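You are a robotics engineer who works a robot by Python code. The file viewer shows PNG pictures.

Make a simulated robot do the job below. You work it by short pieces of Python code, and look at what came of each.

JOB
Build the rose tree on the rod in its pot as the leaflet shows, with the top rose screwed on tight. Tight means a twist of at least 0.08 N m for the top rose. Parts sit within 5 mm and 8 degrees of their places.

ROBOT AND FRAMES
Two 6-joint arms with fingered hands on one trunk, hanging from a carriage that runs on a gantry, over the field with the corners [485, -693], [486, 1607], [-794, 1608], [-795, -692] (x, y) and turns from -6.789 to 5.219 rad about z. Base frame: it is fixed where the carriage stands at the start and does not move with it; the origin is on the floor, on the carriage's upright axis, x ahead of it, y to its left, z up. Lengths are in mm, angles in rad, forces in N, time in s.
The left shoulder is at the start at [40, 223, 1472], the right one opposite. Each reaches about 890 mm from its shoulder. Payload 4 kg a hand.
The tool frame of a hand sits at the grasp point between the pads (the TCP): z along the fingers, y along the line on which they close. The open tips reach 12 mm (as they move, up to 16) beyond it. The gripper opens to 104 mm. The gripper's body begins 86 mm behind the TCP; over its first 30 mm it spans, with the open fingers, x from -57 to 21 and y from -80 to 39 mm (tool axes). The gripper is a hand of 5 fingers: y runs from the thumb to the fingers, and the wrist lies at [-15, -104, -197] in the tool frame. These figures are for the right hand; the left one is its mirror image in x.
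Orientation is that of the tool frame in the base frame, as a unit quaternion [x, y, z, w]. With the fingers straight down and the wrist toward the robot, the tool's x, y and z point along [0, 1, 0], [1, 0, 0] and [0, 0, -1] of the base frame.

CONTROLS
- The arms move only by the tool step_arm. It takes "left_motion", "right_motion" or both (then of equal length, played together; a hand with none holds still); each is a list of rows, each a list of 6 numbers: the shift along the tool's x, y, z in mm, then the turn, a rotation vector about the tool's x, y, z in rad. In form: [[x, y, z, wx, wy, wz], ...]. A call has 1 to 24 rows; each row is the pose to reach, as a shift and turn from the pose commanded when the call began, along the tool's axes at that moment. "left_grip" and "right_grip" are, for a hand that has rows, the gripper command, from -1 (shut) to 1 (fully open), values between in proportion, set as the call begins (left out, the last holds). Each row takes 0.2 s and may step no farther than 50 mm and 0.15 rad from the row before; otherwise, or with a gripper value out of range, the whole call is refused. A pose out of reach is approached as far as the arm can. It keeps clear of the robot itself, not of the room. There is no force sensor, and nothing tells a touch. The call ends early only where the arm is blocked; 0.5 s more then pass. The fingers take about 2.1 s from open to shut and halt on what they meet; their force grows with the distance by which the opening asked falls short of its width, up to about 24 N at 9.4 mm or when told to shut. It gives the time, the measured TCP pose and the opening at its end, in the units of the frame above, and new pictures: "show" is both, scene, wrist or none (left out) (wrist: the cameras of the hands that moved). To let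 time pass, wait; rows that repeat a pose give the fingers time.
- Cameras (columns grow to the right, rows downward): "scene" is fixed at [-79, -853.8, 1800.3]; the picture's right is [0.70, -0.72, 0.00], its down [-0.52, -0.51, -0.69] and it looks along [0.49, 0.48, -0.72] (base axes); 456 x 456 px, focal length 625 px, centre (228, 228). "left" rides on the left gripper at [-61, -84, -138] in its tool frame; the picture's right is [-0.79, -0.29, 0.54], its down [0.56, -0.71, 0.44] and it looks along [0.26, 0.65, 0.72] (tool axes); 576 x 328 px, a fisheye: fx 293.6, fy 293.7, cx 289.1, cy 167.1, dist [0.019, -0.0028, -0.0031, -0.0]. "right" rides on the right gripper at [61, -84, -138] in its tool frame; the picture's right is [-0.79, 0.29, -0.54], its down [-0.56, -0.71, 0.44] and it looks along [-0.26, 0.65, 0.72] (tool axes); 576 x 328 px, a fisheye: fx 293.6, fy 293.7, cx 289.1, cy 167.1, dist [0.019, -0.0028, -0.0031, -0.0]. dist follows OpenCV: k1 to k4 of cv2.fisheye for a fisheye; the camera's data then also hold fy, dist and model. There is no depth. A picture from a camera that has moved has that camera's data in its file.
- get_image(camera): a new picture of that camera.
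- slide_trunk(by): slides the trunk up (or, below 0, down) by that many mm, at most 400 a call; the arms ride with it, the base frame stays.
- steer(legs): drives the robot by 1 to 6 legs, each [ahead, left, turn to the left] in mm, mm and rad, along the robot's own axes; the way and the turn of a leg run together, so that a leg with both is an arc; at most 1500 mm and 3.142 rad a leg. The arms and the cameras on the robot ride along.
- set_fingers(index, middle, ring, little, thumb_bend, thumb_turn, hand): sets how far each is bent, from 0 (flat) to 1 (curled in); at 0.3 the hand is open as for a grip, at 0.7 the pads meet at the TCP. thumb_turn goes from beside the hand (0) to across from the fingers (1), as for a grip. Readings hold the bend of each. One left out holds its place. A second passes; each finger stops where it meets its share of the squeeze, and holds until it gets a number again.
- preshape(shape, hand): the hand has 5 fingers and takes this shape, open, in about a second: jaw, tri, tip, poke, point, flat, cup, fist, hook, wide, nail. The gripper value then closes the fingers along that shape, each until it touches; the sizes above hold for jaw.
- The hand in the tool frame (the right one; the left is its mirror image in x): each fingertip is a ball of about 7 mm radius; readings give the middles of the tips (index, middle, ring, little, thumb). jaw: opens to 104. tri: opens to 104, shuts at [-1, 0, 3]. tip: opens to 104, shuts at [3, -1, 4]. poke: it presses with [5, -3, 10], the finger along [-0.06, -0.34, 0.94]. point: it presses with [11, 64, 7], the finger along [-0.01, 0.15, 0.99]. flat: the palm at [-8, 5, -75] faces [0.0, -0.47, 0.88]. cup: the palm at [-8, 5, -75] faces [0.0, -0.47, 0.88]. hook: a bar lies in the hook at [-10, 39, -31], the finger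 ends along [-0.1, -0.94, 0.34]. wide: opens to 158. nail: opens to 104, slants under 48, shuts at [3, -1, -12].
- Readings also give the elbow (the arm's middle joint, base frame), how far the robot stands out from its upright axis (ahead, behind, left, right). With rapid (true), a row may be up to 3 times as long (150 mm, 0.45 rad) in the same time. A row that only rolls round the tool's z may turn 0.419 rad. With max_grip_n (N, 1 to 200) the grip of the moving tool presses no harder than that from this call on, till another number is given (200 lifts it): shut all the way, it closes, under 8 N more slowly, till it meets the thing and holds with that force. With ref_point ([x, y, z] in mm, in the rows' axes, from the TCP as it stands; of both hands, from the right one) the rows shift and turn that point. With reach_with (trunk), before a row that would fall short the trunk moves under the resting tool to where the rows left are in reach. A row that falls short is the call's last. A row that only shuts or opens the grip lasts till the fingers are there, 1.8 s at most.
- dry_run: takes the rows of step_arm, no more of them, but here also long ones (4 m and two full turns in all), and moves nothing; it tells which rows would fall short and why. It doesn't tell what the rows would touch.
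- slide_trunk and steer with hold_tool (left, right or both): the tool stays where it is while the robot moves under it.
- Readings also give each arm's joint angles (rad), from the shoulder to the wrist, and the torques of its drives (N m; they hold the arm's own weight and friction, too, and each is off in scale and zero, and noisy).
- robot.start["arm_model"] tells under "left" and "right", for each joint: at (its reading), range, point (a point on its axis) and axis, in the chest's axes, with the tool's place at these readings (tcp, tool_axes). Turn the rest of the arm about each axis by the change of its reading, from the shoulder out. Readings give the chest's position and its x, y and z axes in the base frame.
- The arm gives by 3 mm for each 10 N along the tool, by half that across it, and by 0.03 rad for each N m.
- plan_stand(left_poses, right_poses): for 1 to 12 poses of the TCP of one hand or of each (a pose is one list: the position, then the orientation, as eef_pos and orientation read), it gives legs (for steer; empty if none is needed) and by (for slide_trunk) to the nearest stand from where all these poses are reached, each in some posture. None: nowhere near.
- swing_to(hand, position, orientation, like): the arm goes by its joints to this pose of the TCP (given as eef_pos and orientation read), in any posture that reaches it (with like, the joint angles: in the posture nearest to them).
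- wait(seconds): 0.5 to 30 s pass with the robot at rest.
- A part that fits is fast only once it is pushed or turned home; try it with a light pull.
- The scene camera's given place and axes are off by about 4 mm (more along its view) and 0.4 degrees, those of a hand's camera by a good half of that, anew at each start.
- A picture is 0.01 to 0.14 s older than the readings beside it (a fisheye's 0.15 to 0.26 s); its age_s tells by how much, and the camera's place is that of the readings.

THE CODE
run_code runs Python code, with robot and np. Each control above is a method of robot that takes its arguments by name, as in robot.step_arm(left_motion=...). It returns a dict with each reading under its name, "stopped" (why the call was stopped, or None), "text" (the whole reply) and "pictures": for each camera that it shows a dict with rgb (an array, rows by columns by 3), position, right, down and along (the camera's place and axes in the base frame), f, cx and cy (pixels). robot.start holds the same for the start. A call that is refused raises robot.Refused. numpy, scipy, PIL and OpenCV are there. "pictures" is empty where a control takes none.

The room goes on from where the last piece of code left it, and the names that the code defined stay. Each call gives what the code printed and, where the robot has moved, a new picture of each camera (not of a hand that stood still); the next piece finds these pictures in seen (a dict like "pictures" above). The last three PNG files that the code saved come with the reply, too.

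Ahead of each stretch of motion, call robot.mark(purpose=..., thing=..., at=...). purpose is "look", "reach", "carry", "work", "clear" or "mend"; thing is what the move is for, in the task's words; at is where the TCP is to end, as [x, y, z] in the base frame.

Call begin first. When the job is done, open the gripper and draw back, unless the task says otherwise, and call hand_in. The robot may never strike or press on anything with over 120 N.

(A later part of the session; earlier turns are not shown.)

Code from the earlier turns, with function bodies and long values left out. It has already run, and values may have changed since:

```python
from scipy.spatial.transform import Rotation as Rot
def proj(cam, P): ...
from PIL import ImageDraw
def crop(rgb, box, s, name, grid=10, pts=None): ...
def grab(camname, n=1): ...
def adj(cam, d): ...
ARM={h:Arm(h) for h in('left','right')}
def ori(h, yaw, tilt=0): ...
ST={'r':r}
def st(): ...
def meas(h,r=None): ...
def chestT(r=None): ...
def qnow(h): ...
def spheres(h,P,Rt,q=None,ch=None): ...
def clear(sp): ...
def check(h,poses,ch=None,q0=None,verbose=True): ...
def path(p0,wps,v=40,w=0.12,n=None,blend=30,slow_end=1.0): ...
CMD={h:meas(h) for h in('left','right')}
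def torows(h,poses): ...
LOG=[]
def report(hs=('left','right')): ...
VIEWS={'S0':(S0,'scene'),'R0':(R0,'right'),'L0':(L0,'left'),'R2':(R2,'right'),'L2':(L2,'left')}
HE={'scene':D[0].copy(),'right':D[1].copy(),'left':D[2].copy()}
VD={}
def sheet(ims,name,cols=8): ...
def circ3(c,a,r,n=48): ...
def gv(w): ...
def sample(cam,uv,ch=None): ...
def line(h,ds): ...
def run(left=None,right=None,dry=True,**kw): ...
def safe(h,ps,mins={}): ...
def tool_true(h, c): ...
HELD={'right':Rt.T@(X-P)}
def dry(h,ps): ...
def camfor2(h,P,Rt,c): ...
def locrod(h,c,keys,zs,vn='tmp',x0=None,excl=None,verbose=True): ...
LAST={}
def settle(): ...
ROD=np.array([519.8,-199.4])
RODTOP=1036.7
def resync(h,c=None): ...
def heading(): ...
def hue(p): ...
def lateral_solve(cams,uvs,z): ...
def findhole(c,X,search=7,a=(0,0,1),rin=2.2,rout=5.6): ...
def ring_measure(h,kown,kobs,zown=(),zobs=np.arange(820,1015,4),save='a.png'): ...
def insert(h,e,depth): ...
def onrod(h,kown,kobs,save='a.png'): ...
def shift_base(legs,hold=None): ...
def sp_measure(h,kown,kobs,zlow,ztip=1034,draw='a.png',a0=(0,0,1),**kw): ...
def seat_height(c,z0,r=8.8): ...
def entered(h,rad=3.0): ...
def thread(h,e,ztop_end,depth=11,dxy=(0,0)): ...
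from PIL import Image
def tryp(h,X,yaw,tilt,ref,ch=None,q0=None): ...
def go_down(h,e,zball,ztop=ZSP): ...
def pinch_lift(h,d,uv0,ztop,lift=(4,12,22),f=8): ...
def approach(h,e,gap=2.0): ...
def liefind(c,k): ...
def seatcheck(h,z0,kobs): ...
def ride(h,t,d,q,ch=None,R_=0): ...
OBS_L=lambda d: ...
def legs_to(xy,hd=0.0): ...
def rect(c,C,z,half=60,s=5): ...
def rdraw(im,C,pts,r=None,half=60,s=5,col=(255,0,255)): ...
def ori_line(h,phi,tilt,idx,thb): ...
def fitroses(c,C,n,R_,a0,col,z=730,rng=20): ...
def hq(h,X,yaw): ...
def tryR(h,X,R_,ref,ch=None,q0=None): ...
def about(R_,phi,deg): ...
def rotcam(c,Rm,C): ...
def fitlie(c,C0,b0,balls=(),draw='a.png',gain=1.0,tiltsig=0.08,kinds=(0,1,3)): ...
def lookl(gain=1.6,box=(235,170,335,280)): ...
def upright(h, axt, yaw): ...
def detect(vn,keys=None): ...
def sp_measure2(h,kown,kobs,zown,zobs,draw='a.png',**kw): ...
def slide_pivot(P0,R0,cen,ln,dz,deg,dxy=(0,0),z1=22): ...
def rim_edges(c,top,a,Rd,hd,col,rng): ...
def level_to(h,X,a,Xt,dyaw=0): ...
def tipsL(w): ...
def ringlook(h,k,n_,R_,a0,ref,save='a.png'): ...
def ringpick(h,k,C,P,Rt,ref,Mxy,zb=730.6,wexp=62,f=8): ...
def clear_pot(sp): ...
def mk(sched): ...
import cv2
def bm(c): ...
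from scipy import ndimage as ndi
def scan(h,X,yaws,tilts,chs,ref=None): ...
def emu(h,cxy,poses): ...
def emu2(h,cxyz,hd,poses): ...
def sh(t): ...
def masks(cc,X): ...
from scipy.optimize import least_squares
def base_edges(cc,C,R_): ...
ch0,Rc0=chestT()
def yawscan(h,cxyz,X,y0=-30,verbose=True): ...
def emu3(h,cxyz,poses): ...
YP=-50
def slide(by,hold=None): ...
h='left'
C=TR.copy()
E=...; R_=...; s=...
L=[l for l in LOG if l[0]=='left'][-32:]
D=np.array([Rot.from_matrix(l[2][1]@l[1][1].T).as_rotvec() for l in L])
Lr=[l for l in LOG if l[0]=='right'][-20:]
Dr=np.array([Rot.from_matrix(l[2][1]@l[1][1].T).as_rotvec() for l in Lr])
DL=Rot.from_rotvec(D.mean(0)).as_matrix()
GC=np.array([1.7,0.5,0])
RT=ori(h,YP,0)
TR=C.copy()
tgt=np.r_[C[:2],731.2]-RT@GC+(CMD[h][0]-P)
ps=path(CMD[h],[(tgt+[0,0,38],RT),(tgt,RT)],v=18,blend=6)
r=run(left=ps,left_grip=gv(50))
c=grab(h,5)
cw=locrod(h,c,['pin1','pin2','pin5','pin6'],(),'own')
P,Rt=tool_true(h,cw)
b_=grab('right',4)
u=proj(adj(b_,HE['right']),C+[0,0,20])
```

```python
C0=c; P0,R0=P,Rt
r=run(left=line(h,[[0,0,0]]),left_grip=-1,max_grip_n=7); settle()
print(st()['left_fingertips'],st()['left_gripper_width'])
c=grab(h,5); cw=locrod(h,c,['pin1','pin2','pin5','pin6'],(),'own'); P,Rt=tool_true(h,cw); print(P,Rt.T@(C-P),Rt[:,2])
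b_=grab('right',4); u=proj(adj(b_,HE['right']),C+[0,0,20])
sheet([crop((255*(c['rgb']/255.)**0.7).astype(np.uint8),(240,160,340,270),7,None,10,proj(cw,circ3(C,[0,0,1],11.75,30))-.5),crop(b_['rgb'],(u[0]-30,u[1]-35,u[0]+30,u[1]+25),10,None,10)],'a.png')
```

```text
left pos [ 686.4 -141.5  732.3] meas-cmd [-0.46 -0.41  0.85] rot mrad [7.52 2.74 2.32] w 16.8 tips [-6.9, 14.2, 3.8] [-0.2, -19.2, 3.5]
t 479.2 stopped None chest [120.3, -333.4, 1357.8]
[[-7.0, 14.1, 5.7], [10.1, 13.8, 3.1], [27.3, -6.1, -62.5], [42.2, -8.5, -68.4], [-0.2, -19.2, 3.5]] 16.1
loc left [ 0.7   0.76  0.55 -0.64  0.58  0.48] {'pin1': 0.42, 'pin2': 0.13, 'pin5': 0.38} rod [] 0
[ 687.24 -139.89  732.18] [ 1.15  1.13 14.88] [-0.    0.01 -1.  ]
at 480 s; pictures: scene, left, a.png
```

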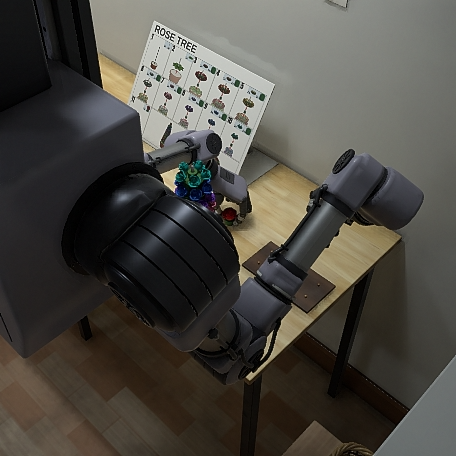

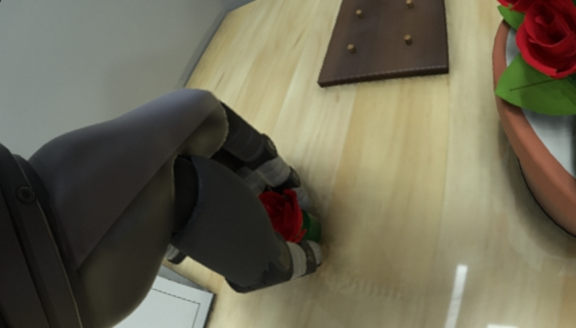

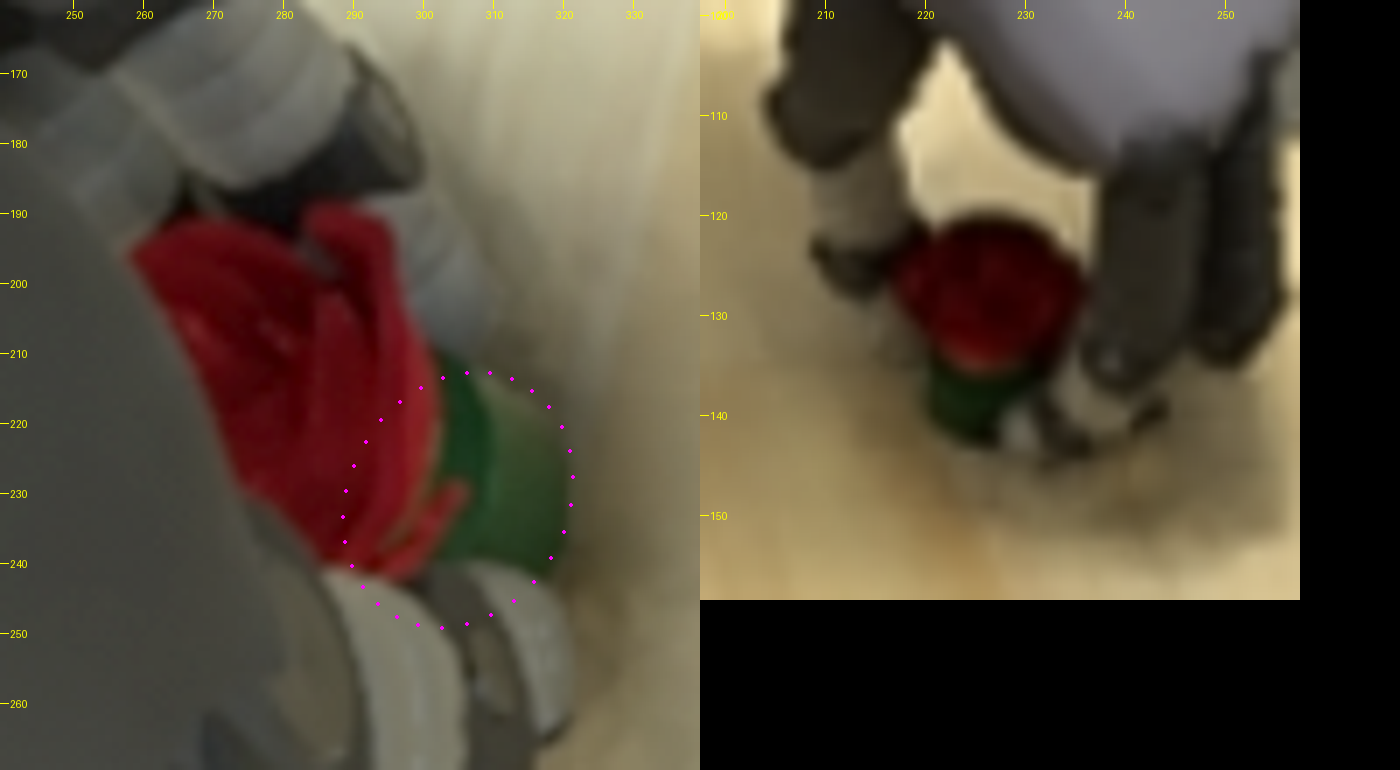

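```python
robot.mark(purpose='carry',thing='top rose',at=[519.8,-199.4,1062])
C1=c; P1,R1=P,Rt
r=run(left=line(h,[[0,0,z] for z in(4,13,25)])); settle()
c=grab(h,5); C3=c; print(st()['left_fingertips'])
sheet([crop((255*(x['rgb']/255.)**0.7).astype(np.uint8),(245,170,335,265),7,None,10) for x in(C1,C3)],'a.png')
T=np.array([60,-505,1620.]); ch0,Rc0=chestT(); a=ARM['right']; res=[]
tgtp=np.r_[ROD,1050]
for x in (440,480,520,560,600):
  for y in (-520,-560,-600):
    for z in (1060,1120):
      for yw in (30,45,60,75):
        for tl in (20,35):
            Rr=ori('right',yw,tl); Pp=np.array([x,y,z],float); q=qnow('right')
            for k in range(3): q,e=a.ik(Pp-T,Rr,q)
            if e>0.3 or q[1]<-0.24 or q[0]<-0.2: continue
            cc=camfor2('right',Pp,Rr,b_); uv=proj(cc,tgtp); uv2=proj(cc,np.r_[ROD,770])
            if 50<uv[0]<250 and 45<uv[1]<280: res.append((np.linalg.norm(cc['position']-tgtp),x,y,z,yw,tl,uv.round().tolist(),uv2.round().tolist(),q.round(2).tolist(),cc['position'].round().tolist()))
res.sort()
for r_ in res[:14]: print(r_)
print(qnow('right'),CMD['right'][0])
```

```text
left pos [ 686.  -141.7  757.6] meas-cmd [-0.86 -0.61  1.15] rot mrad [7.52 2.74 2.32] w 16.9 tips [-6.6, 14.0, 4.1] [-0.2, -19.2, 3.5]
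t 480.8 stopped None chest [120.2, -333.4, 1357.8]
[[-6.6, 14.0, 4.1], [10.1, 12.6, 5.3], [26.8, -4.8, -65.5], [43.1, -8.0, -69.6], [-0.2, -19.2, 3.5]]
(np.float64(420.7073979104138), 560, -520, 1060, 30, 35, [95.0, 83.0], [159.0, 209.0], [0.29, -0.19, 1.22, 0.64, -1.19, -0.44], [503.0, -589.0, 1208.0])
(np.float64(421.0215027394942), 600, -520, 1060, 30, 35, [69.0, 98.0], [142.0, 220.0], [0.44, -0.17, 1.0, 0.68, -1.12, -0.47], [543.0, -589.0, 1208.0])
(np.float64(424.1819462731536), 520, -520, 1060, 30, 35, [121.0, 70.0], [176.0, 198.0], [0.16, -0.21, 1.39, 0.6, -1.24, -0.43], [463.0, -589.0, 1208.0])
(np.float64(431.3536048668306), 480, -520, 1060, 30, 35, [147.0, 58.0], [192.0, 187.0], [0.04, -0.24, 1.54, 0.58, -1.27, -0.43], [423.0, -589.0, 1208.0])
(np.float64(431.8806441903545), 560, -520, 1060, 45, 35, [150.0, 57.0], [194.0, 186.0], [0.45, -0.16, 0.99, 0.72, -1.32, -0.66], [523.0, -601.0, 1208.0])
(np.float64(433.4430027781918), 520, -520, 1060, 45, 35, [177.0, 48.0], [213.0, 179.0], [0.3, -0.18, 1.22, 0.68, -1.39, -0.62], [483.0, -601.0, 1208.0])
(np.float64(434.01491333268206), 600, -520, 1060, 45, 35, [123.0, 66.0], [176.0, 193.0], [0.68, -0.14, 0.61, 0.79, -1.2, -0.76], [563.0, -601.0, 1208.0])
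(np.float64(446.7018603002159), 560, -520, 1120, 30, 35, [111.0, 119.0], [169.0, 225.0], [0.26, -0.22, 1.45, 0.57, -1.35, -0.32], [503.0, -589.0, 1268.0])
(np.float64(446.997699220191), 600, -520, 1120, 30, 35, [87.0, 132.0], [153.0, 236.0], [0.39, -0.2, 1.26, 0.6, -1.29, -0.33], [543.0, -589.0, 1268.0])
(np.float64(453.0710129197661), 600, -560, 1120, 30, 20, [55.0, 67.0], [99.0, 184.0], [0.32, -0.23, 1.41, 0.35, -1.29, -0.4], [523.0, -595.0, 1271.0])
(np.float64(457.240339608611), 560, -520, 1120, 45, 35, [161.0, 92.0], [201.0, 204.0], [0.4, -0.19, 1.26, 0.67, -1.49, -0.51], [523.0, -601.0, 1268.0])
(np.float64(457.99813117942597), 560, -560, 1060, 30, 35, [90.0, 74.0], [150.0, 196.0], [0.29, -0.11, 1.25, 0.72, -1.22, -0.45], [503.0, -629.0, 1208.0])
(np.float64(458.28667804805036), 600, -560, 1060, 30, 35, [66.0, 88.0], [134.0, 207.0], [0.43, -0.09, 1.03, 0.75, -1.17, -0.49], [543.0, -629.0, 1208.0])
(np.float64(458.7163328207291), 520, -520, 1120, 45, 35, [186.0, 84.0], [218.0, 197.0], [0.27, -0.21, 1.45, 0.64, -1.55, -0.49], [483.0, -601.0, 1268.0])
[ 0.29 -0.13  1.93  0.56 -1.86 -0.38] [ 591.37 -436.09  986.6 ]
at 481 s; pictures: scene, left, a.png
```

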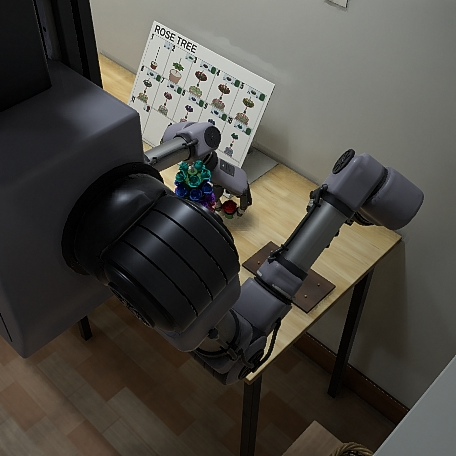

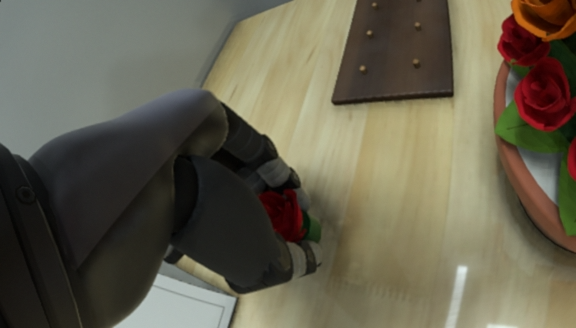

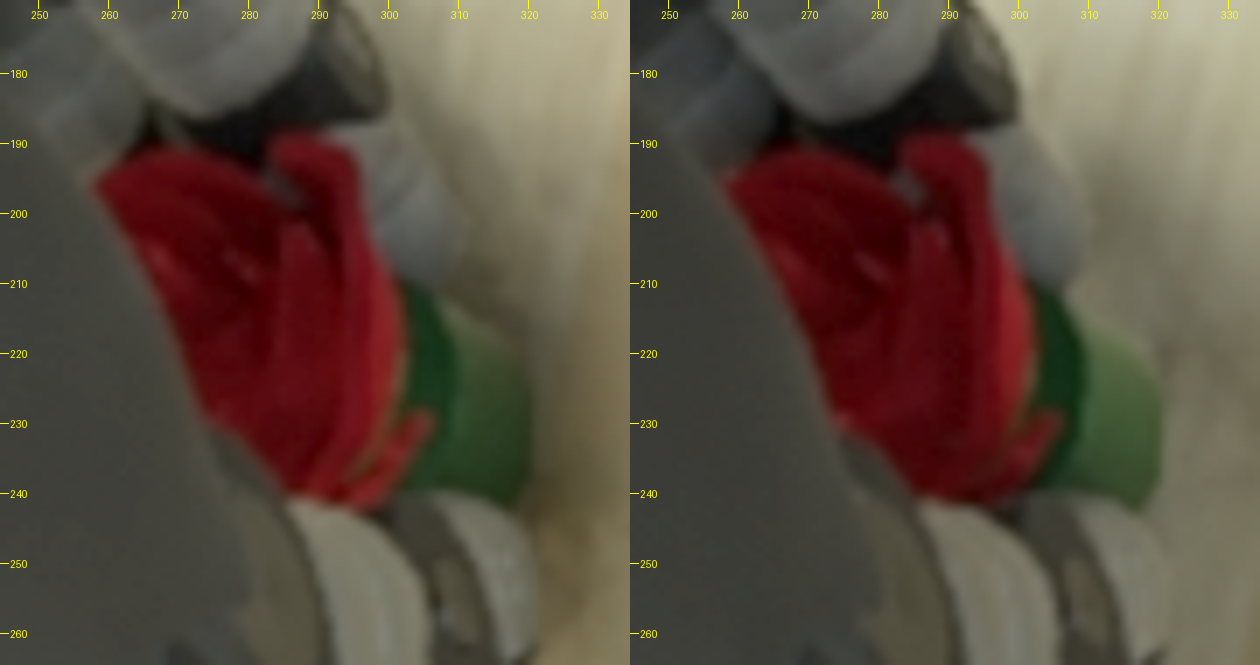

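```python
P,Rt=CMD['left']; q=qnow('left'); c_,Rc_=chestT(); dz=1620-c_[2]; d,lg=legs_to(T[:2]); print(dz,d)
for s_ in np.linspace(0,1,5): o=np.array([0,0,dz*s_]); print({k:round(v) for k,v in clear(spheres('left',P+o,Rt,q,(c_+o,Rc_))).items()})
for s_ in np.linspace(0,1,5): o=np.r_[d*s_,dz]; print({k:round(v) for k,v in clear(spheres('left',P+o,Rt,q,(c_+o,Rc_))).items()})
print(emu3('right',np.r_[c_[:2],1620],[CMD['right']]))
slide(dz,hold='right')
d,lg=legs_to(T[:2]); shift_base(lg)
ch0,Rc0=chestT(); a=ARM['right']; res=[]; b_=grab('right',1)
for x in (480,520,560):
  for y in (-440,-470,-500,-530):
    for z in (1000,1040,1080):
      for yw in (0,15,30,45):
        for tl in (35,50,65):
            Rr=ori('right',yw,tl); Pp=np.array([x,y,z],float); q=qnow('right')
            for k in range(3): q,e=a.ik(Rc0.T@(Pp-ch0),Rc0.T@Rr,q)
            if e>0.3 or q[1]<-0.22 or q[0]<-0.2: continue
            cc=camfor2('right',Pp,Rr,b_); uv=proj(cc,tgtp); uv2=proj(cc,np.r_[ROD,770])
            if 50<uv[0]<230 and 45<uv[1]<280: res.append((round(np.linalg.norm(cc['position']-tgtp)),x,y,z,yw,tl,uv.round().tolist(),uv2.round().tolist(),q.round(2).tolist(),cc['position'].round().tolist()))
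res.sort()
for r_ in res[:14]: print(r_)
```

```text
262.20000000000005 [ -60.2 -171.6]
{'rod': 72, 'stack': 30, 'table': 27, 'leaflet': 60, 'wall': 197}
{'rod': 75, 'stack': 40, 'table': 92, 'leaflet': 90, 'wall': 197}
{'rod': 79, 'stack': 47, 'table': 158, 'leaflet': 121, 'wall': 197}
{'rod': 92, 'stack': 68, 'table': 224, 'leaflet': 153, 'wall': 197}
{'rod': 133, 'stack': 119, 'table': 289, 'leaflet': 186, 'wall': 197}
{'rod': 133, 'stack': 119, 'table': 289, 'leaflet': 186, 'wall': 197}
{'rod': 110, 'stack': 95, 'table': 289, 'leaflet': 210, 'wall': 212}
{'rod': 99, 'stack': 74, 'table': 289, 'leaflet': 241, 'wall': 227}
{'rod': 91, 'stack': 67, 'table': 289, 'leaflet': 275, 'wall': 242}
{'rod': 101, 'stack': 76, 'table': 289, 'leaflet': 312, 'wall': 257}
OK
slide None [120.0, -334.9, 1618.8] []
left pos [ 687.1 -141.  1019.8] meas-cmd [-0.45 -0.2   0.73] rot mrad [7.52 2.74 2.32] w 14.5 tips [-6.7, 14.1, 5.1] [0.7, -18.1, 2.9]
right pos [ 590.5 -436.6  985. ] meas-cmd [-0.78 -0.64 -1.2 ] rot mrad [ 3.5  -4.55 -2.63] w 30.9 tips [8.1, 22.1, -11.9] [0.4, -23.2, -12.8]
t 486.4 stopped None chest [120.0, -334.9, 1618.8]
steer None [59.5, -503.9, 1619.6] 0.0045 []
left pos [ 626.5 -311.6 1018.4] meas-cmd [ 0.18 -0.03 -0.36] rot mrad [7.52 2.74 2.42] w 15.9 tips [-6.7, 14.1, 5.1] [-0.1, -17.9, 3.6]
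right pos [ 529.7 -607.5  984.7] meas-cmd [-1.33 -0.79 -0.66] rot mrad [ 3.5  -4.55 -2.53] w 30.9 tips [8.1, 22.1, -11.9] [0.4, -23.2, -12.8]
t 488.6 stopped None chest [59.4, -504.4, 1619.6]
(350, 560, -440, 1000, 0, 65, [65.0, 230.0], [223.0, 335.0], [0.36, -0.16, 0.64, 1.54, -0.68, -0.75], [476.0, -541.0, 1112.0])
(354, 520, -440, 1000, 30, 50, [135.0, 86.0], [228.0, 231.0], [0.43, -0.2, 0.68, 0.99, -1.0, -0.67], [482.0, -541.0, 1135.0])
(357, 520, -440, 1000, 0, 65, [85.0, 202.0], [232.0, 313.0], [0.16, -0.19, 0.93, 1.37, -0.69, -0.59], [436.0, -541.0, 1112.0])
(359, 560, -440, 1040, 0, 65, [92.0, 252.0], [238.0, 343.0], [0.19, -0.21, 1.04, 1.19, -0.71, -0.38], [476.0, -541.0, 1152.0])
(364, 560, -440, 1040, 30, 50, [124.0, 134.0], [220.0, 258.0], [0.49, -0.21, 0.73, 0.93, -1.05, -0.56], [522.0, -541.0, 1175.0])
(369, 480, -440, 1000, 0, 65, [105.0, 176.0], [241.0, 291.0], [0.02, -0.21, 1.11, 1.31, -0.72, -0.55], [396.0, -541.0, 1112.0])
(369, 520, -440, 1000, 15, 65, [118.0, 161.0], [249.0, 280.0], [0.42, -0.13, 0.53, 1.44, -0.91, -0.78], [465.0, -559.0, 1112.0])
(369, 560, -470, 1000, 15, 50, [58.0, 140.0], [177.0, 268.0], [0.36, -0.17, 0.82, 1.01, -0.83, -0.52], [497.0, -558.0, 1135.0])
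(370, 520, -440, 1040, 45, 50, [195.0, 87.0], [265.0, 223.0], [0.57, -0.21, 0.59, 0.92, -1.22, -0.73], [509.0, -548.0, 1175.0])
(374, 520, -470, 1000, 15, 50, [83.0, 118.0], [191.0, 250.0], [0.19, -0.2, 1.05, 0.93, -0.88, -0.45], [457.0, -558.0, 1135.0])
(374, 560, -440, 1040, 15, 65, [120.0, 208.0], [250.0, 309.0], [0.41, -0.15, 0.72, 1.29, -0.93, -0.55], [505.0, -559.0, 1152.0])
(377, 480, -440, 1000, 15, 65, [140.0, 138.0], [262.0, 260.0], [0.19, -0.16, 0.9, 1.3, -0.94, -0.62], [425.0, -559.0, 1112.0])
(378, 520, -440, 1040, 15, 65, [140.0, 184.0], [262.0, 290.0], [0.22, -0.18, 1.01, 1.19, -0.97, -0.45], [465.0, -559.0, 1152.0])
(379, 560, -470, 1000, 0, 65, [59.0, 229.0], [210.0, 331.0], [0.32, -0.12, 0.72, 1.52, -0.72, -0.69], [476.0, -571.0, 1112.0])
at 489 s; pictures: scene, right, left
```

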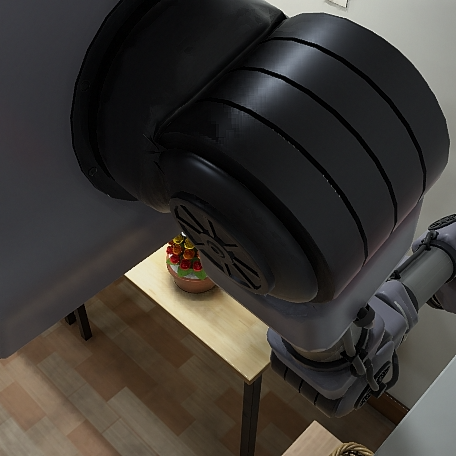

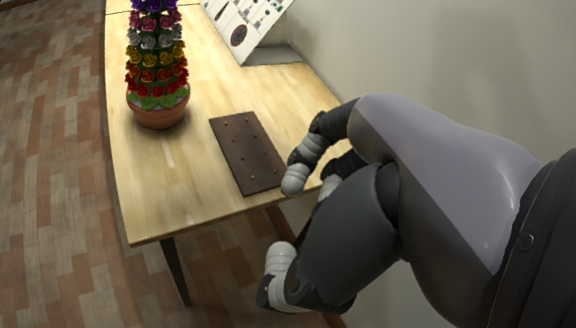

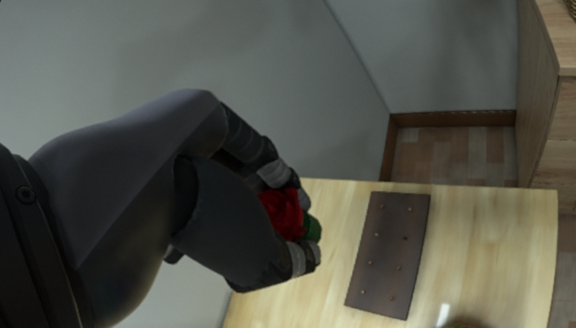

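```python
_torows=globals().get('_torows',torows)
def torows(h,ps):
    rows=np.array(_torows(h,ps),float); prev=np.zeros(3)
    for r_ in rows:
        v=r_[3:].copy(); n=np.linalg.norm(v)
        if n>1e-6:
            c_=[v*(1+2*np.pi*k/n) for k in(0,-1,1)]; r_[3:]=min(c_,key=lambda w:np.linalg.norm(w-prev))
        prev=r_[3:].copy()
    return rows.tolist()
def prof(n):
    vv=np.ones(n); vv[0]=0.4; vv[1]=0.8; vv[-1]=0.3; vv[-2]=0.65
    return np.cumsum(vv)/vv.sum()
h='left'; HELD[h]=np.array([1.3,-0.3,14.9]); Y0=145
P0=CMD[h][0]; n=22; s_=prof(n)
pe=np.r_[ROD,RODTOP+20]-ori(h,Y0,0)@HELD[h]
sm=lambda t:(lambda t:t*t*(3-2*t))(np.clip(t,0,1))
psl=[(np.r_[P0[:2]+(pe-P0)[:2]*sm(t/0.55),P0[2]+(pe[2]+6-P0[2])*sm(t/0.3)-6*sm((t-.7)/.3)],ori(h,YP+(Y0-YP)*t,0)) for t in s_]
print([(round(np.linalg.norm(p[:2]-ROD)),round(p[2]-14.9)) for p,_ in psl]); check(h,psl)
OBS_T=(np.array([520,-445,1000.]),ori('right',25,52))
psr=path(CMD['right'],[OBS_T],n=12); psr=psr+[psr[-1]]*(n-12); check('right',psr)
print(robot.dry_run(left_motion=torows('left',psl),right_motion=torows('right',psr))['text'][:400]); print(np.abs(np.diff(np.array(torows('left',psl))[:,5])).max())
```

```text
[(154, 1005), (150, 1010), (139, 1022), (123, 1036), (105, 1050), (84, 1060), (63, 1063), (43, 1063), (26, 1063), (11, 1063), (3, 1063), (1, 1063), (1, 1063), (1, 1063), (1, 1063), (1, 1062), (1, 1061), (1, 1060), (1, 1058), (1, 1057), (1, 1057), (1, 1057)]
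left n 22 ikerr 0.0 margin 0.08 dq 0.21 {'rod': 29, 'stack': 28, 'table': 290, 'leaflet': 311, 'wall': 259} q [ 0.51 -0.09  0.87 -0.43 -1.93  2.55]
right n 22 ikerr 0.0 margin 0.21 dq 0.04 {'rod': 219, 'stack': 183, 'table': 253, 'leaflet': 468, 'wall': 336} q [ 0.36 -0.19  0.78  1.02 -0.97 -0.61]
every row is in reach
left fingertips at the last pose, as now bent (base frame): [[513.0, -183.0, 1068.0], [503.0, -197.0, 1069.0], [509.0, -223.0, 1137.0], [502.0, -237.0, 1142.0], [535.0, -207.0, 1070.0]]
right fingertips at the last pose, as now bent (base frame): [[541.0, -439.0, 1015.0], [534.0, -485.0, 1022.0], [538.0, -501.0, 1014.0], [542.0, -516.0, 1006.0], [503.0, -463.0, 1009.0]]
0.1689028308381615
at 489 s; pictures: scene
```

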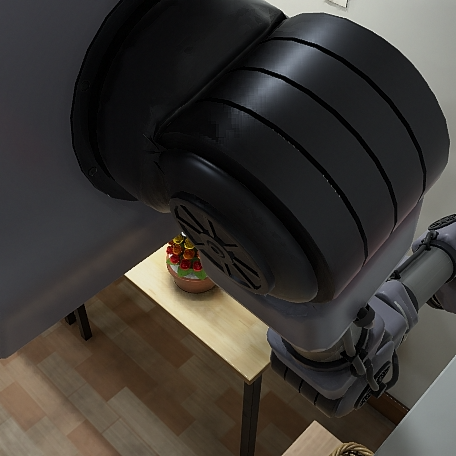

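```python
robot.mark(purpose='carry',thing='top rose',at=pe.round(1).tolist())
try: r=run(left=psl,right=psr)
except robot.Refused as ex:
    print('refused',ex); r=run(left=psl,right=psr,rapid=True)
settle()
def two(box_l=(255,165,365,290),hf=28,zc=1050,save='a.png',extra=None):
    c=grab('left',5); b_=grab('right',5); cw=adj(c,HE['left']); co=locrod('right',b_,['pin1','pin2','pin5','pin6','pin7','pin8'],(),'obs',verbose=False); u=proj(co,np.r_[ROD,zc])
    g=lambda x:(255*(x/255.)**0.7).astype(np.uint8)
    mk=np.r_[circ3(np.r_[ROD,1023.6],[0,0,1],8.85,16),[np.r_[ROD,RODTOP]]]
    if extra is not None: mk=np.r_[mk,extra]
    sheet([crop(g(c['rgb']),box_l,6,None,10,proj(cw,mk)-.5),crop(g(b_['rgb']),(u[0]-hf,u[1]-hf-5,round(u[0]-hf)+2*hf,round(u[1]-hf-5)+2*hf+10),350/hf,None,10,proj(co,mk)-.5)],save)
    return cw,co
cw,co=two(); print(VD['obs'], st()['left_fingertips'])
```

```text
refused row 3 steps farther than a row can; nothing moved
left pos [ 519.9 -196.5 1072.8] meas-cmd [-0.4   1.66  1.2 ] rot mrad [ 5.32  2.77 -2.24] w 17.2 tips [-6.7, 14.4, 4.3] [-0.4, -18.7, 2.9]
right pos [ 519.5 -444.  1000.8] meas-cmd [-0.5  1.   0.8] rot mrad [ 2.18  0.29 -3.58] w 30.9 tips [8.1, 22.1, -11.9] [0.4, -23.2, -12.8]
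t 494.2 stopped None chest [59.4, -504.4, 1619.6]
[ 0.79  0.79 -0.48 -0.    0.01  0.  ] [[-6.7, 14.4, 4.3], [9.5, 13.0, 3.4], [26.8, -4.8, -65.5], [43.1, -8.0, -69.6], [0.5, -19.0, 1.9]]
at 495 s; pictures: scene, right, left, a.png
```

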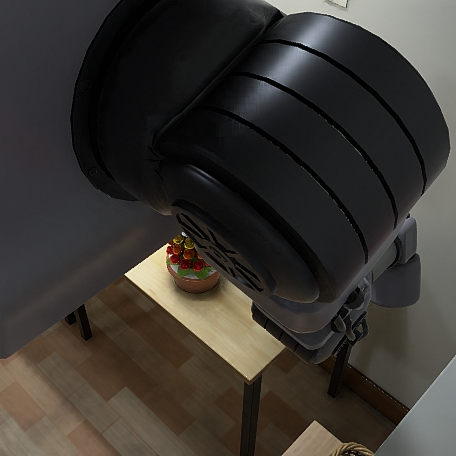

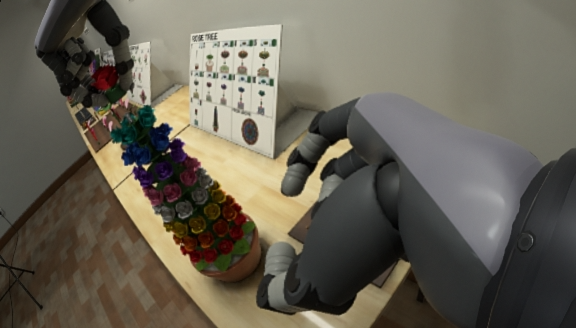

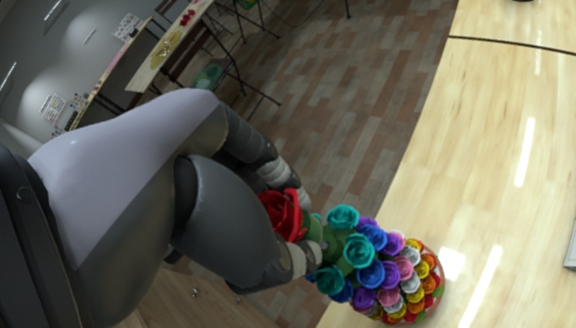

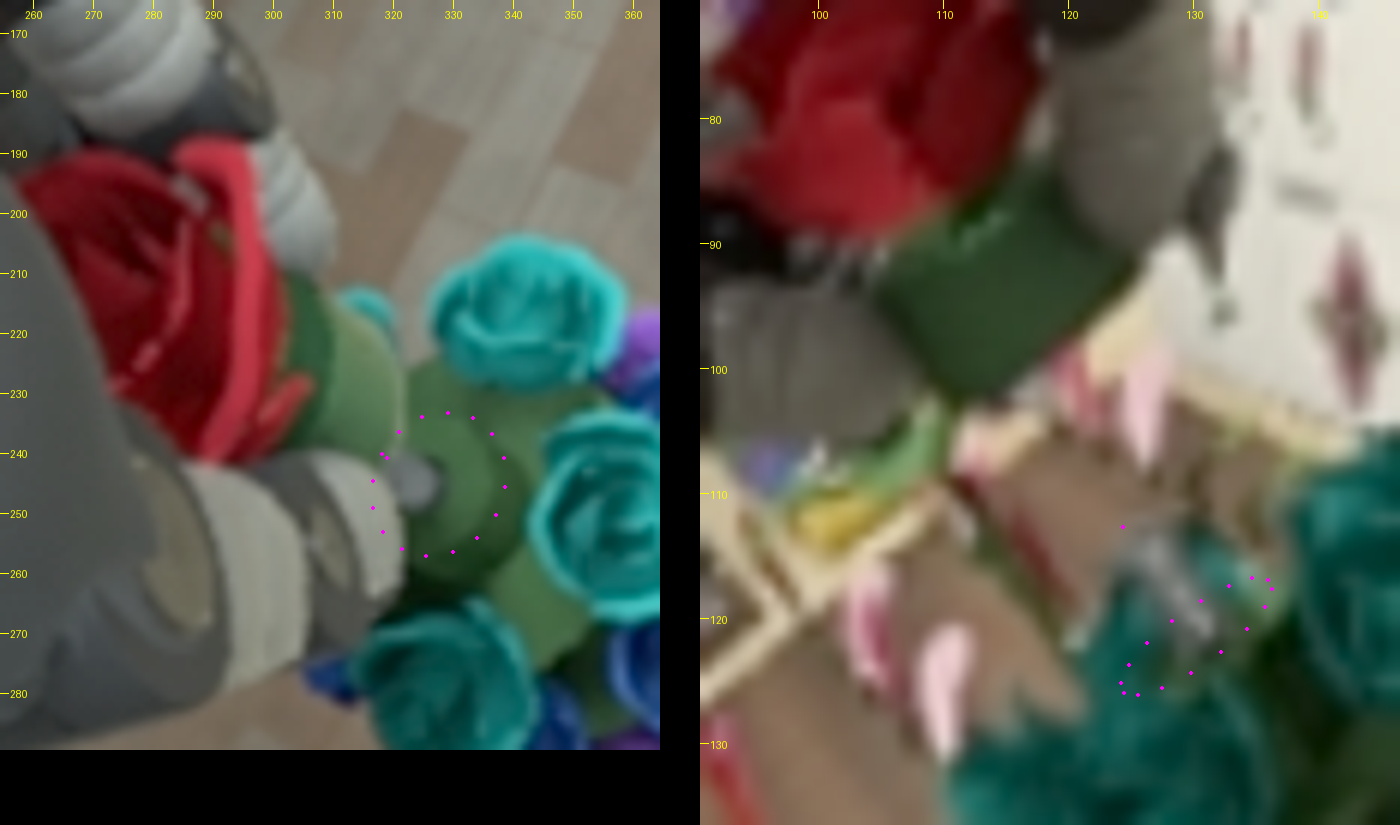

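```python
def edgefit(c,C,a,R_,ts,ch,span=2.5,sg=None):
    # radial edge search on a circle; ts: angles in the base frame
    a=np.array(a,float); e1=np.array([1,0,0.])-a*a[0]; e1/=np.linalg.norm(e1); e2=np.cross(a,e1); out=[]
    for t in ts:
        dr=e1*np.cos(t)+e2*np.sin(t); rs=np.linspace(R_-span,R_+span,51); p=sample(c,proj(c,C+np.outer(rs,dr))[None])[0].astype(float)
        p=ndi.gaussian_filter1d(p,2,axis=0); g=np.gradient(p,axis=0)
        g=np.linalg.norm(g,axis=1) if ch is None else sg*(g@ch)
        i=g.argmax(); out.append((C+rs[i]*dr,g[i],i))
    return np.array([o[0] for o in out if 2<o[2]<48]),out
def ecirc(c,C,a,R_,lo,hi,ch=None,sg=1,n=21,span=2.5,rsig=0.15):
    C=np.array(C,float); v=c['position'][:2]-C[:2]; ph=np.arctan2(v[1],v[0]); R0=R_
    for it in range(3):
        E,_=edgefit(c,C,a,R_,ph+np.radians(np.linspace(lo,hi,n)),ch,span if it==0 else 1.5,sg)
        s=least_squares(lambda x:np.r_[np.linalg.norm(E[:,:2]-x[:2],axis=1)-x[2],(x[2]-R0)/rsig*0.15],np.r_[C[:2],R_],loss='cauchy',f_scale=.2); C[:2]=s.x[:2]; R_=s.x[2]
    return C,R_,E,np.median(abs(s.fun))
cw1=camfor2('left',P1,R1,C1); Cb1,Rb,E1,m=ecirc(cw1,TR,[0,0,1],11.75,5,85); print('table bottom',R1.T@(Cb1-P1),Rb,m)
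Ct1,Rb,E1t,m=ecirc(cw1,TR+[0,0,14],[0,0,1],11.75,0,85,np.array([0,1,0.]),1); print('table top',R1.T@(Ct1-P1),Rb,m)
P,Rt=tool_true('left',cw); Xb=P+Rt@np.array([1.2,0,14.9]); ax=-Rt[:,2]
Cb,Rb,Eb,m=ecirc(cw,Xb,ax,11.75,5,85); print('now bottom',Rt.T@(Cb-P),Rb,m)
Ct,Rb,Et,m=ecirc(cw,Xb+14*ax,ax,11.75,0,85,np.array([0,1,0.]),1); print('now top',Rt.T@(Ct-P),Rb,m)
Ch,Rh,Eh,m=ecirc(cw,np.r_[ROD,1023.6],[0,0,1],8.85,-70,110,np.array([0,1,0.]),-1,span=3.2); print('hub',Ch-np.r_[ROD,0],Rh,m,'bottom-hub',Cb-Ch)
g=lambda x:(255*(x/255.)**0.7).astype(np.uint8)
sheet([crop(g(C1['rgb']),(290,205,345,265),12,None,10,proj(cw1,np.r_[E1,E1t])-.5),crop(g(cw['rgb']),(290,205,345,265),12,None,10,proj(cw,np.r_[Eb,Et,Eh,[Ch],[Ch+[0,0,13.1]]])-.5)],'a.png')
```

```text
table bottom [ 1.72  0.27 14.89] 11.815145298953608 0.1366869219111866
table top [ 1.76 -0.05  0.89] 11.761552460256182 0.15615176190233093
now bottom [ 1.34 -0.68 14.9 ] 11.735277222987435 0.09673279903455434
now top [1.39 0.26 0.9 ] 11.797583525466305 0.15516298109513826
hub [  -1.54   -1.22 1023.6 ] 8.876339946207535 0.206737117076492 bottom-hub [ 3.07  1.38 34.4 ]
at 495 s; pictures: a.png
```

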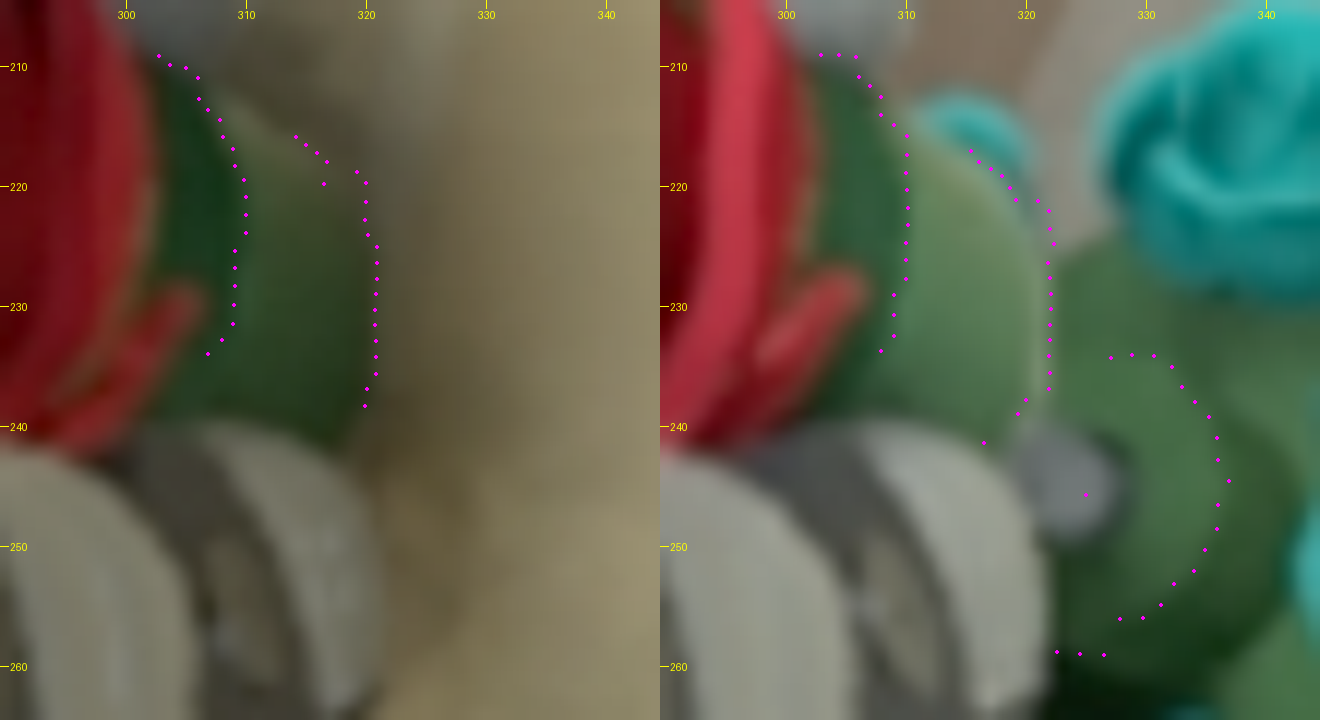

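```python
def side(c,z0=1005,z1=1095,hw=32,s=9,gam=0.7,marks=True):
    v=c['position'][:2]-ROD; v/=np.linalg.norm(v); e=np.array([-v[1],v[0],0])
    if e@np.cross(np.r_[-v,0],[0,0,1])<0: e=-e
    xs=np.arange(-hw,hw,1/s); zs=np.arange(z1,z0,-1/s)
    G=np.r_[ROD,0]+xs[None,:,None]*e+zs[:,None,None]*np.array([0,0,1.])
    uv=proj(c,G.reshape(-1,3)).reshape(len(zs),len(xs),2).astype(np.float32)
    im=cv2.remap(c['rgb'],uv[...,0]-.5,uv[...,1]-.5,cv2.INTER_CUBIC); raw=im.copy()
    im=Image.fromarray((255*(im/255.)**gam).astype(np.uint8)); d=ImageDraw.Draw(im)
    if marks:
        for x in range(-30,31,5): d.line([(x+hw)*s,0,(x+hw)*s,10],fill=(255,255,0)); d.text(((x+hw)*s-6,11),str(x),fill=(255,255,0))
        for z in range(int(z0),int(z1)+1,5): d.line([0,(z1-z)*s,10,(z1-z)*s],fill=(255,255,0)); d.text((12,(z1-z)*s-5),str(z),fill=(255,255,0))
        for z in np.arange(z0,z1,2.5): d.point([hw*s,(z1-z)*s],fill=(255,0,255)); d.ellipse([hw*s-1,(z1-z)*s-1,hw*s+1,(z1-z)*s+1],fill=(255,0,255))
    return im,raw,xs,zs,e
co=adj(VIEWS['obs'][0],HE['right']); im,raw,xs,zs,e=side(co,s=10); im.save('a.png'); print(e,co['position'])
```

```text
[ 0.99 -0.12  0.  ] [ 476.11 -546.32 1133.72]
at 495 s; pictures: a.png
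```

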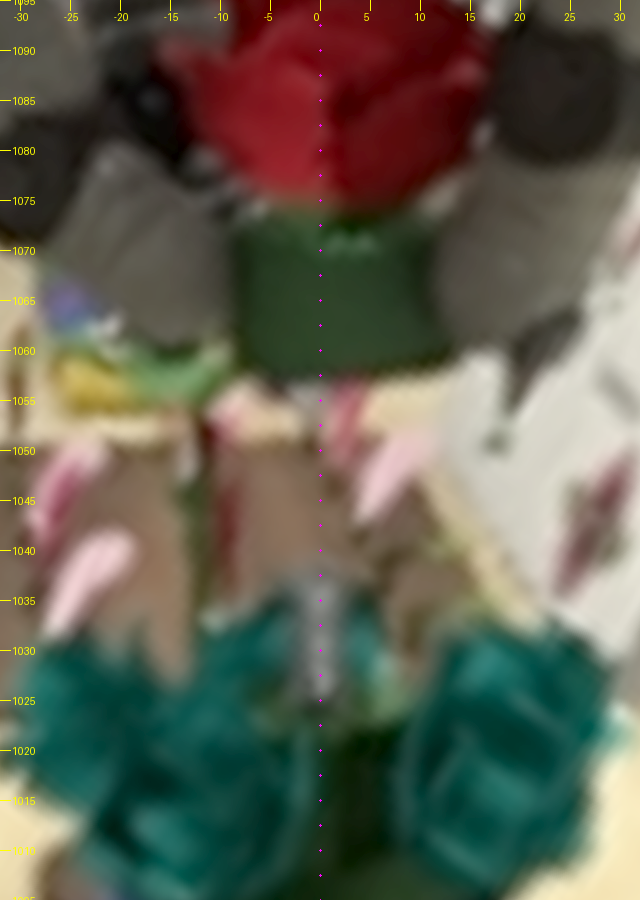

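```python
h='left'; d=np.array([-2.6,-1.5,-19.6])
r=run(left=line(h,[d*[1,1,.4],d*[1,1,.85],d])); settle()
def look2(save='a.png',z0=1010,z1=1085):
    c=grab('left',6); b_=grab('right',8); cw=adj(c,HE['left']); co=adj(b_,HE['right']); LAST.update(cw=cw,co=co)
    im,raw,xs,zs,e=side(co,z0,z1,30,10); LAST['side']=(raw,xs,zs)
    P,Rt=tool_true('left',cw); print('tcp',P-np.r_[ROD,0],meas('left')[0]-np.r_[ROD,0],'z axis',(Rt[:,2]*1e3).round(0))
    sheet([crop(g(c['rgb']),(255,175,360,290),6.5,None,10),im],save); return cw,co
cw,co=look2()
P,Rt=tool_true('left',cw); print('bottom',P+Rt@np.array([1.5,0,14.9])-np.r_[ROD,RODTOP])
Ch,Rh,Eh,m=ecirc(cw,np.r_[ROD,1023.6]+[-1.5,-1.2,0],[0,0,1],8.85,-10,60,np.array([0,1,0.]),-1,span=2,rsig=0.02); print('hub',Ch-np.r_[ROD,0],Rh,m)
```

```text
left pos [ 516.4 -198.6 1053.2] meas-cmd [-1.3   1.06  1.2 ] rot mrad [ 5.32  2.77 -2.24] w 17.3 tips [-6.7, 14.4, 4.3] [0.5, -19.0, 1.9]
t 495.6 stopped None chest [58.7, -504.8, 1619.5]
tcp [  -0.78    1.24 1053.  ] [  -3.4    0.9 1053.4] z axis [   -4.     6. -1000.]
bottom [-1.7   0.11  1.39]
hub [  -0.25   -0.32 1023.6 ] 8.849398902303601 0.15166351696993807
at 496 s; pictures: scene, left, a.png
```

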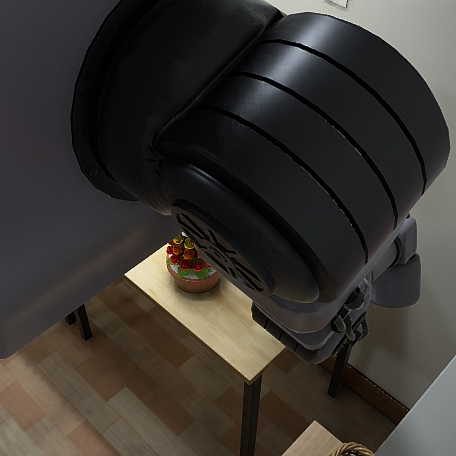

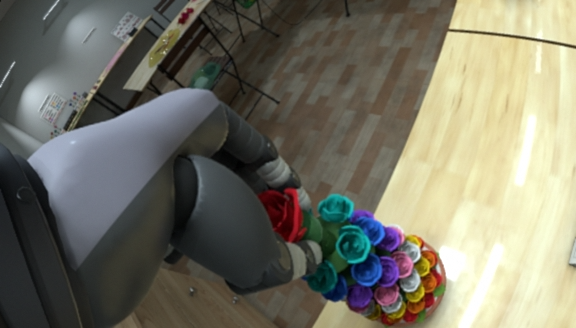

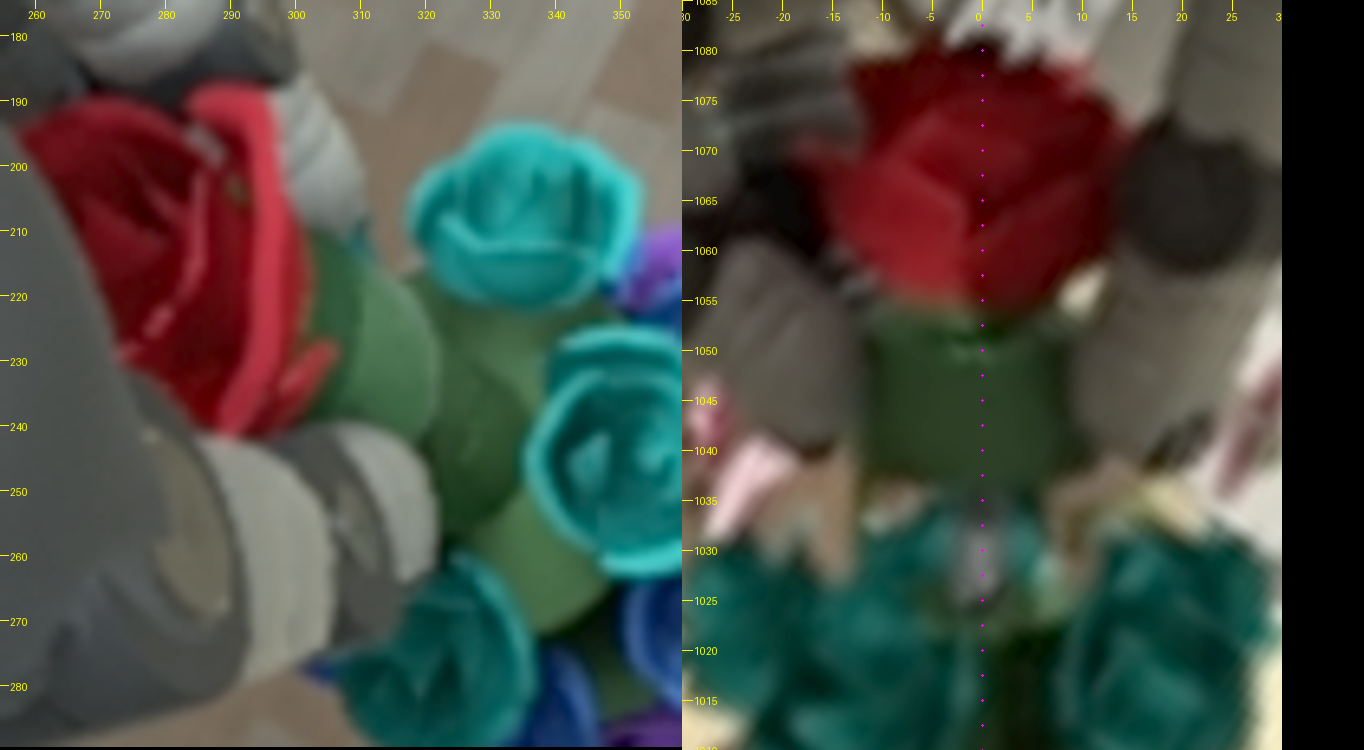

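```python
cwA=cw if False else None
def topview(c,C,z,hw=40,s=6):
    xs=np.arange(-hw,hw,1/s); G=np.zeros((len(xs),len(xs),3)); G[...,0]=C[0]+xs[None,:]; G[...,1]=C[1]+xs[:,None]; G[...,2]=z
    uv=proj(c,G.reshape(-1,3)).reshape(len(xs),len(xs),2); return sample(c,uv)
print([k for k in VIEWS][-6:])
```

```text
['Lc2', 'L33', 'L34', 'L35', 'R36', 'L36']
at 496 s; pictures: none, as the robot has not moved
```

```python
cs=dict(cw); cs['rgb']=ndi.gaussian_filter(cw['rgb'].astype('f4'),(0.6,0.6,0))
out=[]
for z in (1010.0,1011.0):
    Cf,Rf,Ef,m=ecirc(cs,np.r_[ROD,z]+[-1,-.5,0],[0,0,1],8.85,-5,85,np.array([0,1,0.]),1,span=2.2,rsig=0.02); print('foot',z,Cf[:2]-ROD,Rf,m)
Cb,Rb,Eb,m=ecirc(cs,P+Rt@np.array([1.5,0,14.9]),-Rt[:,2],11.75,5,85,np.array([0,1,0.]),-1,span=1.5,rsig=0.02); print('bottom',Cb[:2]-ROD,Rt.T@(Cb-P),m)
Ct,Rb,Et,m=ecirc(cs,P+Rt@np.array([1.5,0,0.9]),-Rt[:,2],11.75,5,85,np.array([0,1,0.]),1,span=1.5,rsig=0.02); print('top',Ct[:2]-ROD,Rt.T@(Ct-P),m)
im=cw['rgb'].astype(float); im=np.clip((im-20)*2.2,0,255).astype(np.uint8)
pts=np.r_[Ef,Eb,Et]
sheet([crop(im,(295,205,360,280),10,None,10,proj(cw,pts)-.5),crop(im,(295,205,360,280),10,None,10,proj(cw,np.r_[circ3(np.r_[ROD,1010.5]+[-.8,-.5,0],[0,0,1],8.85,40),circ3(np.r_[ROD,1009.5]+[-.8,-.5,0],[0,0,1],22.2,80)])-.5)],'a.png')
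```

```text
foot 1010.0 [-2.    0.09] 8.849972088021227 0.19203529802635355
foot 1011.0 [-1.44  0.11] 8.84969213935324 0.198187107319022
bottom [-0.8  -0.48] [ 1.46 -1.08 14.89] 0.09220481786083656
top [-1.95  0.52] [1.27 0.54 0.9 ] 0.12970901636939658
at 496 s; pictures: a.png
```

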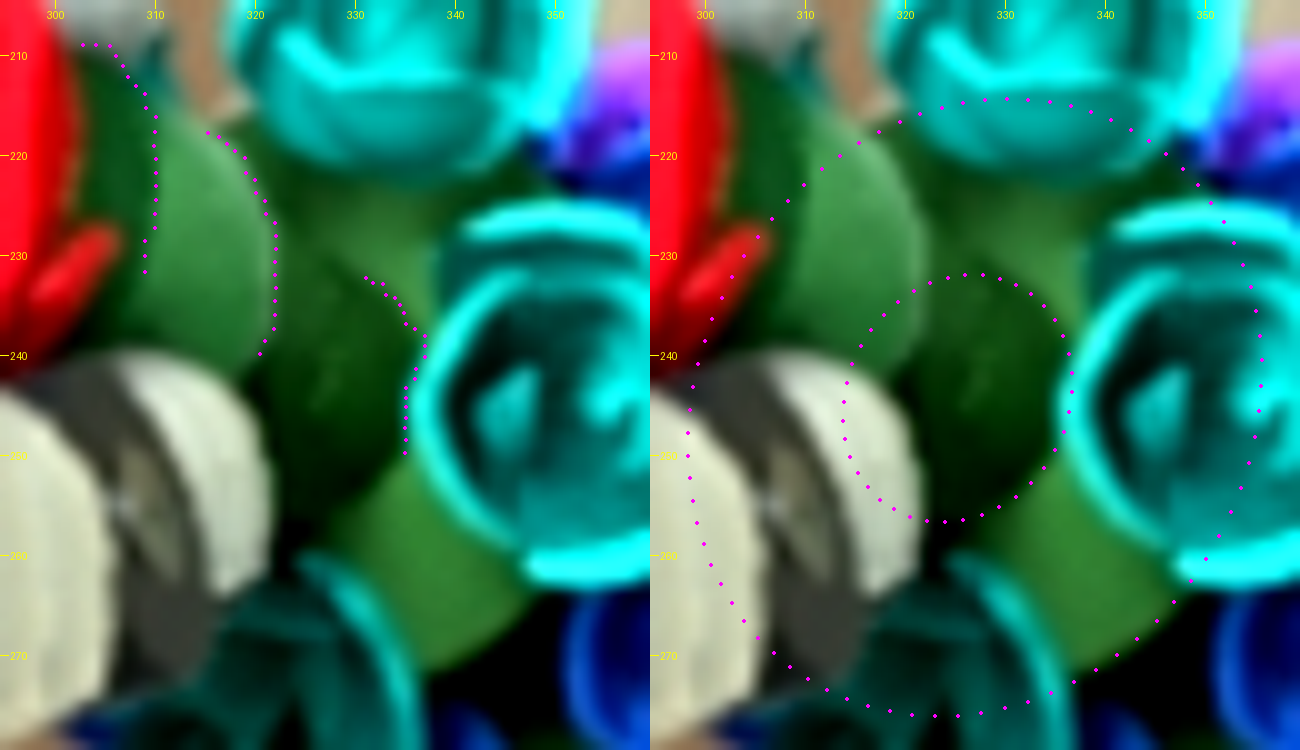

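```python
PRE=dict(LAST); z_pre=meas(h)[0][2]
robot.mark(purpose='carry',thing='top rose',at=(CMD[h][0]+[0.8,-0.1,-4]).round(1).tolist())
r=run(left=line(h,[[0.8,-0.1,-0.6],[0.8,-0.1,-2.3],[0.8,-0.1,-4]])); settle()
cw,co=look2(); print(st()['left_fingertips'],st()['left_joint torques'])
def zshift(A,B,z0,z1,x0=-8,x1=8):
    ra,xs,zs=A; rb=B[0]; s=1/(xs[1]-xs[0]); iz=np.nonzero((zs>z0)&(zs<z1))[0]; ix=np.nonzero((xs>x0)&(xs<x1))[0]
    t=ra[iz[0]:iz[-1],ix[0]:ix[-1]]; m=cv2.matchTemplate(rb,t,cv2.TM_CCOEFF_NORMED); j,i=np.unravel_index(m.argmax(),m.shape)
    return round((i-ix[0])/s,2),round(-(j-iz[0])/s,2),round(float(m.max()),3)
print('rose',zshift(PRE['side'],LAST['side'],1046,1072),'teal',zshift(PRE['side'],LAST['side'],1012,1028,-25,25))
```

```text
left pos [ 517.4 -198.  1048.5] meas-cmd [-1.1   1.76  0.5 ] rot mrad [ 4.4   4.55 -1.32] w 17.6 tips [-6.7, 14.4, 4.3] [-0.3, -18.5, 1.6]
t 497.1 stopped None chest [58.6, -504.8, 1619.4]
tcp [  -1.77    1.28 1048.19] [  -2.2    1.5 1048.6] z axis [   -4.     5. -1000.]
[[-6.7, 14.4, 4.3], [9.5, 13.0, 3.4], [26.8, -4.8, -65.5], [43.1, -8.0, -69.6], [-0.3, -18.5, 1.6]] [19.76, -2.26, 1.06, 5.1, -1.47, -0.23, 0.23]
rose (np.float64(-0.5), np.float64(-3.6), 0.942) teal (np.float64(-0.1), np.float64(-0.1), 0.905)
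at 498 s; pictures: scene, left, a.png
```

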